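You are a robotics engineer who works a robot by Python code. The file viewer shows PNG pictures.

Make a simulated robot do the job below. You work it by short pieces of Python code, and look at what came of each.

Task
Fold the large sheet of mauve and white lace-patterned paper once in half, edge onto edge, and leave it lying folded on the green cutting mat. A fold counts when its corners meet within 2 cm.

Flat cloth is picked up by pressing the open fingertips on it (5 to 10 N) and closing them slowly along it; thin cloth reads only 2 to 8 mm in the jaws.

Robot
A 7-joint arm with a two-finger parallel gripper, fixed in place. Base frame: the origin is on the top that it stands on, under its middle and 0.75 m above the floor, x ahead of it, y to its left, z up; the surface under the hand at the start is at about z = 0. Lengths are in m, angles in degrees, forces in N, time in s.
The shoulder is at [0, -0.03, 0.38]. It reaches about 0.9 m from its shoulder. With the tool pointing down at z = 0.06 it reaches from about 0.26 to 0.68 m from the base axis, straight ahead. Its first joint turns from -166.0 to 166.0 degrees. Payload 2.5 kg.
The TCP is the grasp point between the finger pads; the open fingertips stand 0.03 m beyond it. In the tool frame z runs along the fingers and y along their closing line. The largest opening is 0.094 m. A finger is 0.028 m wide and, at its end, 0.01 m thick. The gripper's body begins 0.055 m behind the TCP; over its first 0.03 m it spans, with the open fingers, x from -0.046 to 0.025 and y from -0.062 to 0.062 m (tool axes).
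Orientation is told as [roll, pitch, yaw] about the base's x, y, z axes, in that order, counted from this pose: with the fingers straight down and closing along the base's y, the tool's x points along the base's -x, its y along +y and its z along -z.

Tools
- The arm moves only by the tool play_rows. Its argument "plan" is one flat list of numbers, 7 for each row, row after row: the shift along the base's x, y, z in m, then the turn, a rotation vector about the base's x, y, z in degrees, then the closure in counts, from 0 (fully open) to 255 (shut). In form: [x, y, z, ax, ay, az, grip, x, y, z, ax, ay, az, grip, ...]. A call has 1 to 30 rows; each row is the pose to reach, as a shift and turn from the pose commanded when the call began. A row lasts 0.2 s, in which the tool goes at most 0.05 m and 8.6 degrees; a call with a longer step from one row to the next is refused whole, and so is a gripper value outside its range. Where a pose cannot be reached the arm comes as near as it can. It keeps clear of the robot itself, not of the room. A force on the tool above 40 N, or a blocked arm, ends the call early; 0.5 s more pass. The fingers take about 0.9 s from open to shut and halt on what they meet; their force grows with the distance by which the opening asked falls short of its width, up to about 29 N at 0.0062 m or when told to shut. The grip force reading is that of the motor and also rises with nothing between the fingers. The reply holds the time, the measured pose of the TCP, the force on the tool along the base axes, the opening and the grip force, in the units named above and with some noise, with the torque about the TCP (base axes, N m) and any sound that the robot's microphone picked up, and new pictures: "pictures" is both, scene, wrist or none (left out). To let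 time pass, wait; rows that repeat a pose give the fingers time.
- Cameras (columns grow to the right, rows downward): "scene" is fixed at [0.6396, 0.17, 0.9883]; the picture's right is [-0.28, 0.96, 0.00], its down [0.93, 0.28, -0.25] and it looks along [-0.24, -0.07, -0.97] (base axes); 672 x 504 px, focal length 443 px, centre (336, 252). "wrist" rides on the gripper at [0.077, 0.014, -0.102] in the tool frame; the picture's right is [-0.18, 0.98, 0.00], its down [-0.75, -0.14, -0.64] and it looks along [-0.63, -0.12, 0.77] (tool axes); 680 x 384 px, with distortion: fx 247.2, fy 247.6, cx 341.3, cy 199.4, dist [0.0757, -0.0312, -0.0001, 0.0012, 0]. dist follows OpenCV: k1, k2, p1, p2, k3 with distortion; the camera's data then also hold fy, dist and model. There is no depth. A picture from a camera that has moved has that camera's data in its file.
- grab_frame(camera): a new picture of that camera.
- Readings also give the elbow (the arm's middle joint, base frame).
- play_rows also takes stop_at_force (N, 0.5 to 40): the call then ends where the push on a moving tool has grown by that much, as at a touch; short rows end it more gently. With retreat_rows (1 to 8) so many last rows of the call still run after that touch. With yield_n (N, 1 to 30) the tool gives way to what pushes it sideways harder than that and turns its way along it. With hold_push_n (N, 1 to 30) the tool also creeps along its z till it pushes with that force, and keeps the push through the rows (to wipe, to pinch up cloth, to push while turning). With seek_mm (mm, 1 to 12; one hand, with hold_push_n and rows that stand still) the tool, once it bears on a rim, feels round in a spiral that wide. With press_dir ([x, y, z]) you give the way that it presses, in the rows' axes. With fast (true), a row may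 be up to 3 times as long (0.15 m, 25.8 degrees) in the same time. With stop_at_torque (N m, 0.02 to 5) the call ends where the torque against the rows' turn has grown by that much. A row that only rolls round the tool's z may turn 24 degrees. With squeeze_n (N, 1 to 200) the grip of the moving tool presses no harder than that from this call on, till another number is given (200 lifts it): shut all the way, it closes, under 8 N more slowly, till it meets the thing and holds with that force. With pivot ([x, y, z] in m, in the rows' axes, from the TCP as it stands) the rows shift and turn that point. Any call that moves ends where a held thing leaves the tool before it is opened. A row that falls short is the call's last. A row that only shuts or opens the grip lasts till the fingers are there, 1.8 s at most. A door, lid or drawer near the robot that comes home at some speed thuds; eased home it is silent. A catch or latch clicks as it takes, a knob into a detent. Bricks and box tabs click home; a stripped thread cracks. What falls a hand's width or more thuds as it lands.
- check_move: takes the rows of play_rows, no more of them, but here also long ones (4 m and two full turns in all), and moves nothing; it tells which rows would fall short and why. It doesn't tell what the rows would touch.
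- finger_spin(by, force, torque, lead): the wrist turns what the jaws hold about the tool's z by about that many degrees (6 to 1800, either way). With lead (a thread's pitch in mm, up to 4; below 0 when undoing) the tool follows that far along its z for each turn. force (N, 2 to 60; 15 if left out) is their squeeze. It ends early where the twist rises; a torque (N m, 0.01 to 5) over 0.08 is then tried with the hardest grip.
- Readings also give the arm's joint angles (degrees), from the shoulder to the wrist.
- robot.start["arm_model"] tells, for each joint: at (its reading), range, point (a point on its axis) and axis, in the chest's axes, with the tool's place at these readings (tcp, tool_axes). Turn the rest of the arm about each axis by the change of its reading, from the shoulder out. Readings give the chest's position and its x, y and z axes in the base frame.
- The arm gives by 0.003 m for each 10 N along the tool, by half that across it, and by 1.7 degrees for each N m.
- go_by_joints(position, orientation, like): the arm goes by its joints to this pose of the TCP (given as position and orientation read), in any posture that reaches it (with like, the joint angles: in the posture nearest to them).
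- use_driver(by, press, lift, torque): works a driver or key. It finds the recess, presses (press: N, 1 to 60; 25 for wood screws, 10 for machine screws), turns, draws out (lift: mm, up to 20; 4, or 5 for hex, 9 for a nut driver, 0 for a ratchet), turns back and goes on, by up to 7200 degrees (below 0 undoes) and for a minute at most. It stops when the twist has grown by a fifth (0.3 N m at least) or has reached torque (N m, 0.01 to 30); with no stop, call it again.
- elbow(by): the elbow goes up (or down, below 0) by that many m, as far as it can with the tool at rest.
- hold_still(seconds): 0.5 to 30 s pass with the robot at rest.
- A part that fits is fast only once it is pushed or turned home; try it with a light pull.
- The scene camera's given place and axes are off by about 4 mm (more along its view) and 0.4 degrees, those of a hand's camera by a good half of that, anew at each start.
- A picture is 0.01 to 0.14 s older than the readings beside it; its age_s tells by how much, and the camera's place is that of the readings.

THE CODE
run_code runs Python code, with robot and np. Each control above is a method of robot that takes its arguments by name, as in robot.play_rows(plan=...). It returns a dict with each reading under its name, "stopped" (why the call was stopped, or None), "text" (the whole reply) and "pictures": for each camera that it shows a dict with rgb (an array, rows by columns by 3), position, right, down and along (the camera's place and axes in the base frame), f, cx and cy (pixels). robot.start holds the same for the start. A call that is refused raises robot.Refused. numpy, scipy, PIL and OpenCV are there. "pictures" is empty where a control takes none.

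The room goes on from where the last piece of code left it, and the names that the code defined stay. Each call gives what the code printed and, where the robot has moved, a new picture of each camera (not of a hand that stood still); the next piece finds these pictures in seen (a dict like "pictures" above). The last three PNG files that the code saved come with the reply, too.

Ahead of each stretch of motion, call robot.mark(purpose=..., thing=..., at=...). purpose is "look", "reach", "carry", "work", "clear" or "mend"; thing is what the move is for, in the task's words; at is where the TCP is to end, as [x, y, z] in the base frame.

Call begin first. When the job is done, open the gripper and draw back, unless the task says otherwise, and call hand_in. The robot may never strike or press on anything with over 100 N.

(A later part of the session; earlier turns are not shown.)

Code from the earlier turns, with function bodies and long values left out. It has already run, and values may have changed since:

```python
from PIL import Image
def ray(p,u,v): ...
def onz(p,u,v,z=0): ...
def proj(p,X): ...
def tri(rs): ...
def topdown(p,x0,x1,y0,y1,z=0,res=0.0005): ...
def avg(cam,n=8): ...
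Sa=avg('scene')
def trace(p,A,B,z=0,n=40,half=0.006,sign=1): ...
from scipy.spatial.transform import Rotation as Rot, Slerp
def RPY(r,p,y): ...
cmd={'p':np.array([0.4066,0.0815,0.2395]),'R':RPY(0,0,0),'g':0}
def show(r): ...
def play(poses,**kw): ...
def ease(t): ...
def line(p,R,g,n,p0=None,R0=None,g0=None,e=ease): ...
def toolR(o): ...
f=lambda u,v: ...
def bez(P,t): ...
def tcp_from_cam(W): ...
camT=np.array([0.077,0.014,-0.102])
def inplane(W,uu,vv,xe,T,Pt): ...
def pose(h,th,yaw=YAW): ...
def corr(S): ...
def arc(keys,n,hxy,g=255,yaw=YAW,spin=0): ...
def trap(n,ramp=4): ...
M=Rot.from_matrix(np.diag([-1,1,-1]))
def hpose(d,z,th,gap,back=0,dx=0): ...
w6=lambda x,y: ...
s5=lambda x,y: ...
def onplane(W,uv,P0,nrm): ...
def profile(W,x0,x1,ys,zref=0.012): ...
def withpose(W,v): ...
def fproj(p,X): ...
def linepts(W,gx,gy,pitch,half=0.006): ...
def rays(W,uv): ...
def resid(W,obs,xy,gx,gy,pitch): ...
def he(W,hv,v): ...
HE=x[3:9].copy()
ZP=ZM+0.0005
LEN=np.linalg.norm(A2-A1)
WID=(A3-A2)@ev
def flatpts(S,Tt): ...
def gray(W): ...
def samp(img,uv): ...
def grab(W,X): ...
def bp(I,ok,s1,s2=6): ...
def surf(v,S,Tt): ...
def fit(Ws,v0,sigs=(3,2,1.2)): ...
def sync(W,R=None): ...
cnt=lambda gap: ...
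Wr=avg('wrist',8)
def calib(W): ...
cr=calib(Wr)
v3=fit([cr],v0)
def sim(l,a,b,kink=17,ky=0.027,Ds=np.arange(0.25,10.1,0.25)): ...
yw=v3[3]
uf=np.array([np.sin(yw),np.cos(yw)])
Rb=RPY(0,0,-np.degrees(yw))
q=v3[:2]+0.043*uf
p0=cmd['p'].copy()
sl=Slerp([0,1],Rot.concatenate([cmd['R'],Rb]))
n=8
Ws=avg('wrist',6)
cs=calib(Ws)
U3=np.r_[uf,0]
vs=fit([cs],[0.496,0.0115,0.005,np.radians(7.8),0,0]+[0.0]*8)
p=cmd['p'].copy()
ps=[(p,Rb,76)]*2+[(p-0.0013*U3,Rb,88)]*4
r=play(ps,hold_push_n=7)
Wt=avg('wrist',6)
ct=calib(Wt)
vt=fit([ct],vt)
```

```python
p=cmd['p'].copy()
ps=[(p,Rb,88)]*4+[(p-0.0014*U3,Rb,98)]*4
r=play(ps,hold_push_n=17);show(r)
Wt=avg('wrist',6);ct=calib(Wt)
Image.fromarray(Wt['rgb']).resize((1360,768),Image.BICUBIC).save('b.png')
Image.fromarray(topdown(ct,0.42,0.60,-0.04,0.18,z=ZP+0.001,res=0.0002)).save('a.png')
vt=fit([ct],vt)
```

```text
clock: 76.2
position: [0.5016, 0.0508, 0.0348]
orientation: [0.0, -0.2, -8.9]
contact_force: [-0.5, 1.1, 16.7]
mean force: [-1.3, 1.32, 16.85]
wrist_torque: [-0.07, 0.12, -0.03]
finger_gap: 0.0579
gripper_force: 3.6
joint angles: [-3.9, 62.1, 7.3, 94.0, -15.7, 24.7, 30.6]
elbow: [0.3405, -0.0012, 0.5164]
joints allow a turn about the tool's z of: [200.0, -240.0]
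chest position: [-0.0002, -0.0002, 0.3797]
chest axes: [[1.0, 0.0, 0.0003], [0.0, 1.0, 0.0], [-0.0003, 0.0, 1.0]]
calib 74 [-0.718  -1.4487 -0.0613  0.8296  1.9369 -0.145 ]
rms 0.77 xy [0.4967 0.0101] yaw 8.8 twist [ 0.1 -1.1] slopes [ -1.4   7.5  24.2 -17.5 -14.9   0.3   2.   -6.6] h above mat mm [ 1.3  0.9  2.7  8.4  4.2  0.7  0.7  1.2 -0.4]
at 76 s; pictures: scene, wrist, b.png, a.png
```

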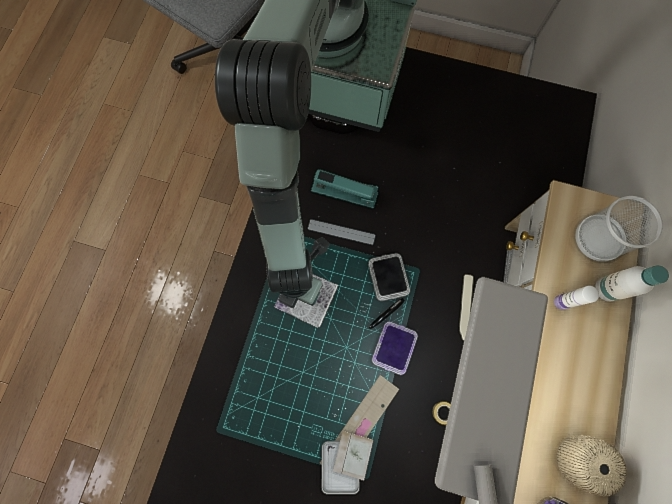

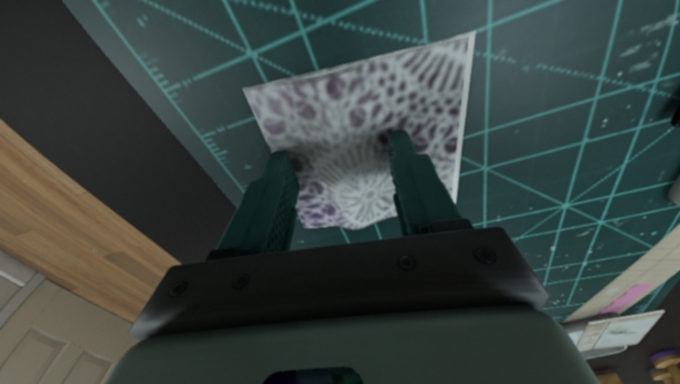

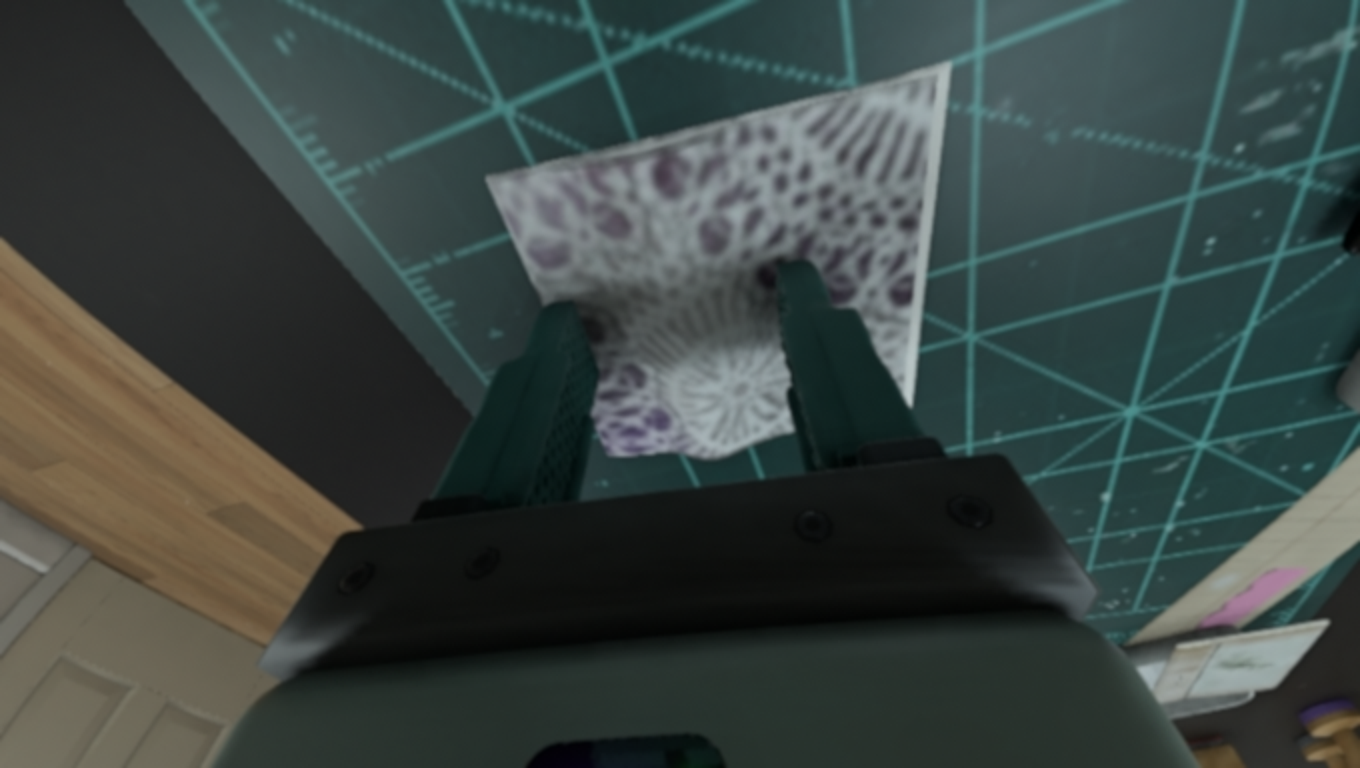

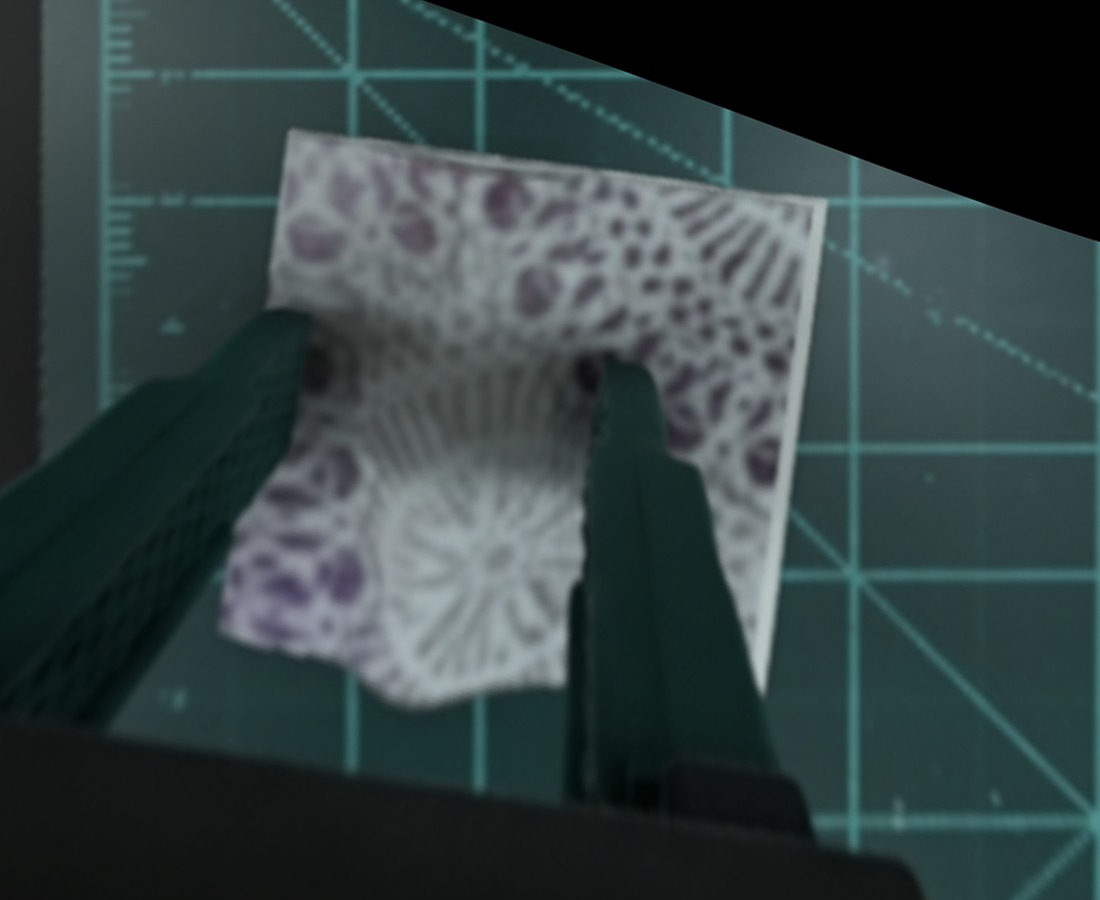

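```python
cmd['p']=np.array([0.5008,0.0505,0.030]);p0=cmd['p'].copy();g0=cmd['g']
tgt=np.array([0.44,0.075,0.13]);n=12
ps=[(bez([p0,p0+[0,0,0.05],p0+[0,0,0.09],tgt],ease(i/n)),Rb,g0*(1-np.clip((i-4)/7,0,1))) for i in range(1,n+1)]
robot.mark(purpose='clear',thing='lace-patterned paper',at=[float(x) for x in tgt])
r=play(ps);show(r)
Wu=avg('wrist',8);Su=avg('scene',6);cu=calib(Wu)
Image.fromarray(Wu['rgb'][95:225,275:435]).resize((1280,1040),Image.BICUBIC).save('b.png')
Image.fromarray(topdown(cu,0.40,0.60,-0.04,0.18,z=ZP,res=0.0002)).save('a.png')
v4=fit([cu],[0.4955,0.0115,0.012,np.radians(8.8),0,0,0.1,0.1,0.2,-0.1,-0.15,-0.15,-0.15,-0.15])
print(surf(v4,np.array([LEN/2]*2),np.array([WID/2,-WID/2])))
```

```text
clock: 78.9
position: [0.4401, 0.0726, 0.127]
orientation: [-0.3, 0.0, -8.9]
contact_force: [-0.2, -0.4, -0.5]
wrist_torque: [-0.01, 0.0, 0.0]
finger_gap: 0.0941
gripper_force: 0.0
joint angles: [-7.3, 45.2, 7.7, 111.0, -13.6, 24.7, 34.0]
elbow: [0.2822, 0.0124, 0.6086]
joints allow a turn about the tool's z of: [200.0, -250.0]
chest position: [-0.0001, -0.0002, 0.3797]
chest axes: [[1.0, 0.0, 0.0], [0.0, 1.0, 0.0], [0.0, 0.0, 1.0]]
calib 126 [ 0.4652 -0.5884  1.0618 -0.2419  1.6772 -2.399 ]
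rms 0.42 xy [0.4941 0.0097] yaw 8.8 twist [ 0.5 -0.2] slopes [  5.1   6.8  15.7 -12.5 -13.8 -12.9 -11.3 -19.7] h above mat mm [10.3 11.6 13.2 16.9 13.9 10.6  7.5  4.8  0.2]
[[0.4606 0.1242 0.003 ]
 [0.5607 0.1087 0.0033]]
at 79 s; pictures: scene, wrist, b.png, a.png
```

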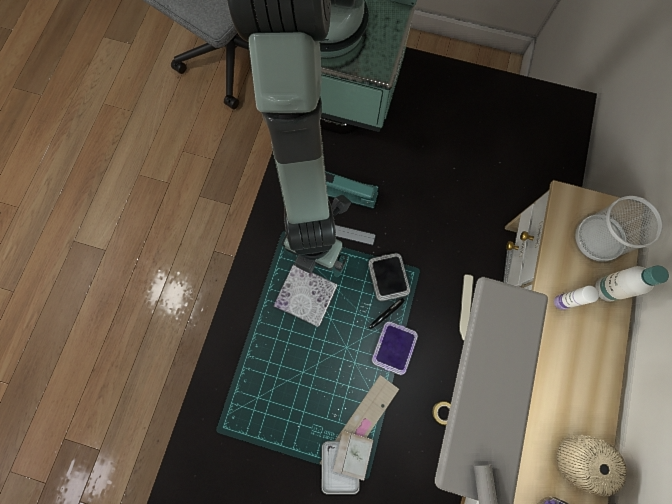

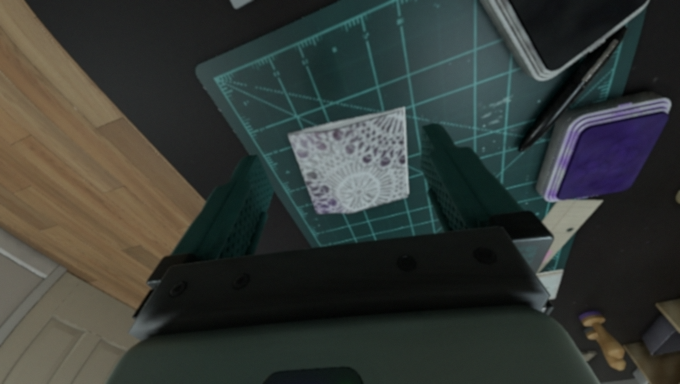

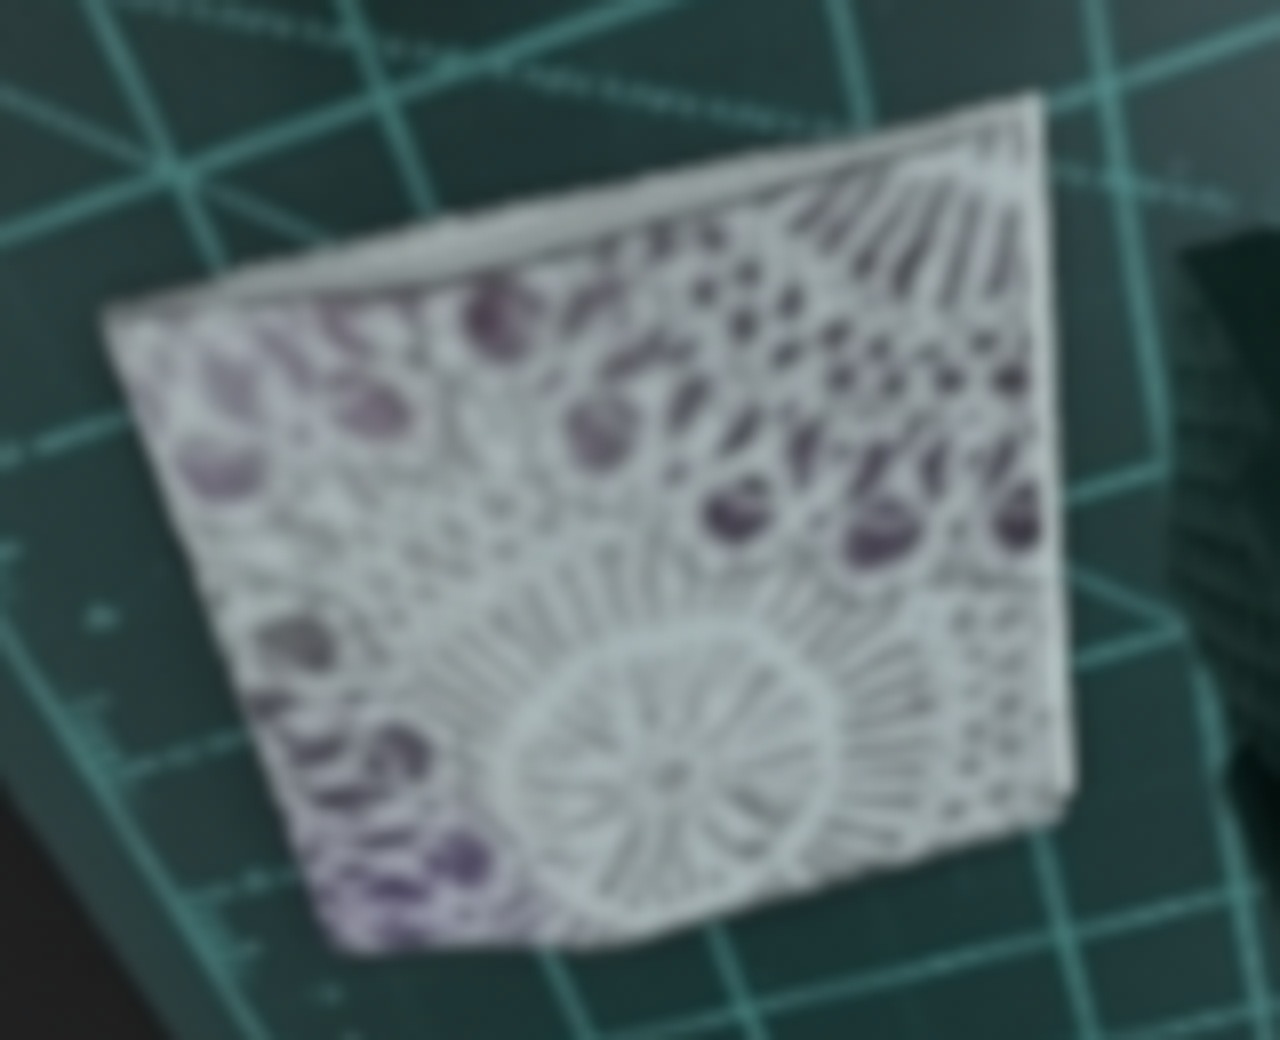

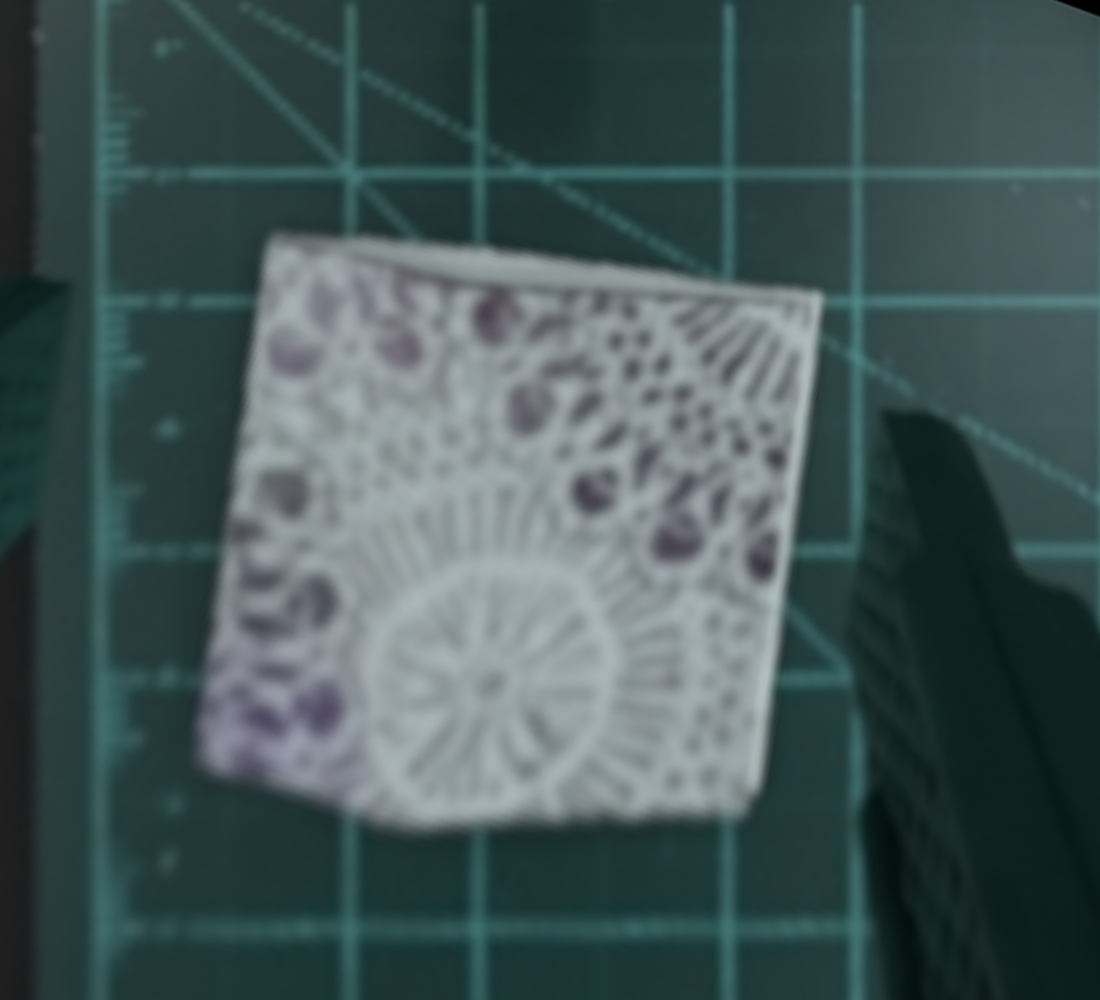

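```python
r=robot.hold_still(seconds=3)
Wv=avg('wrist',6);Sv=avg('scene',8)
print('change at the sheet',np.abs(Wv['rgb'][100:220,280:420].astype(float)-Wu['rgb'][100:220,280:420]).mean())
v5=fit([calib(Wv)],v4,(1.2,))
top=surf(v5,np.array([LEN/2]*2),np.array([WID/2,-WID/2]))
bot=np.array([[0.40+292*.0002,-0.04+824*.0002,ZP],[0.40+792*.0002,-0.04+762*.0002,ZP]])
print('corner gaps',np.linalg.norm(top-bot,axis=1))
d=np.abs(Sv['rgb'].astype(float)-Sa['rgb']).max(2)
Image.fromarray(np.hstack([Sv['rgb'],np.repeat(np.clip(d*3,0,255).astype(np.uint8)[...,None],3,2)])).save('a.png')
```

```text
change at the sheet 5.2584325396825395
calib 127 [-0.1279 -0.1882  1.2883 -0.0241  2.7672 -2.4198]
rms 0.42 xy [0.4943 0.0096] yaw 8.8 twist [ 0.4 -0.2] slopes [  4.7   6.7  15.6 -12.1 -13.8 -12.9 -11.2 -19.6] h above mat mm [10.1 11.3 12.9 16.6 13.7 10.4  7.3  4.6 -0. ]
corner gaps [0.0025 0.0045]
at 82 s; pictures: scene, wrist, a.png
```

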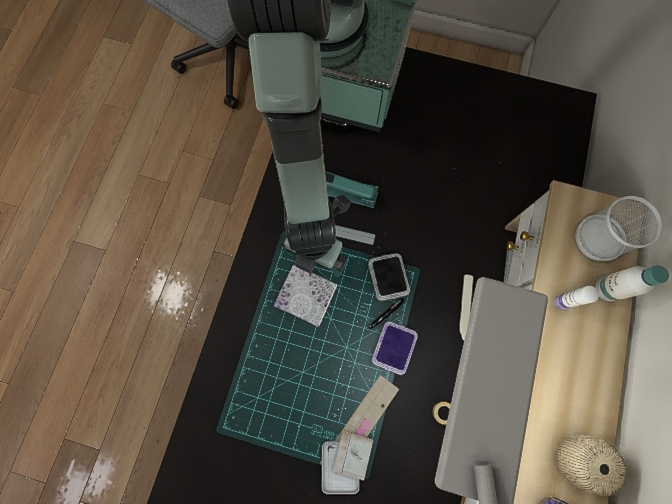

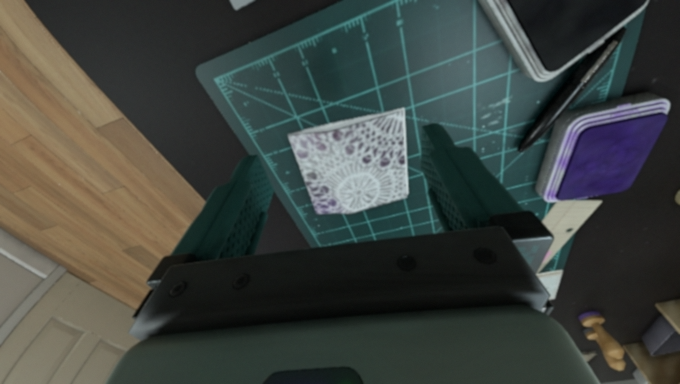

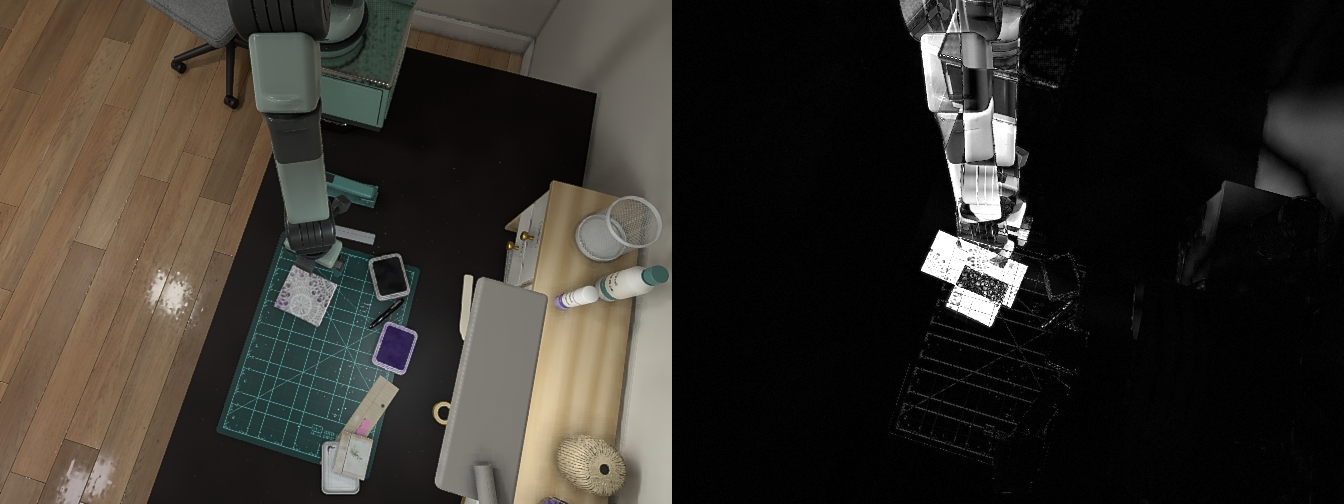

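Request:
hand_in()

```text
Handed in.
```

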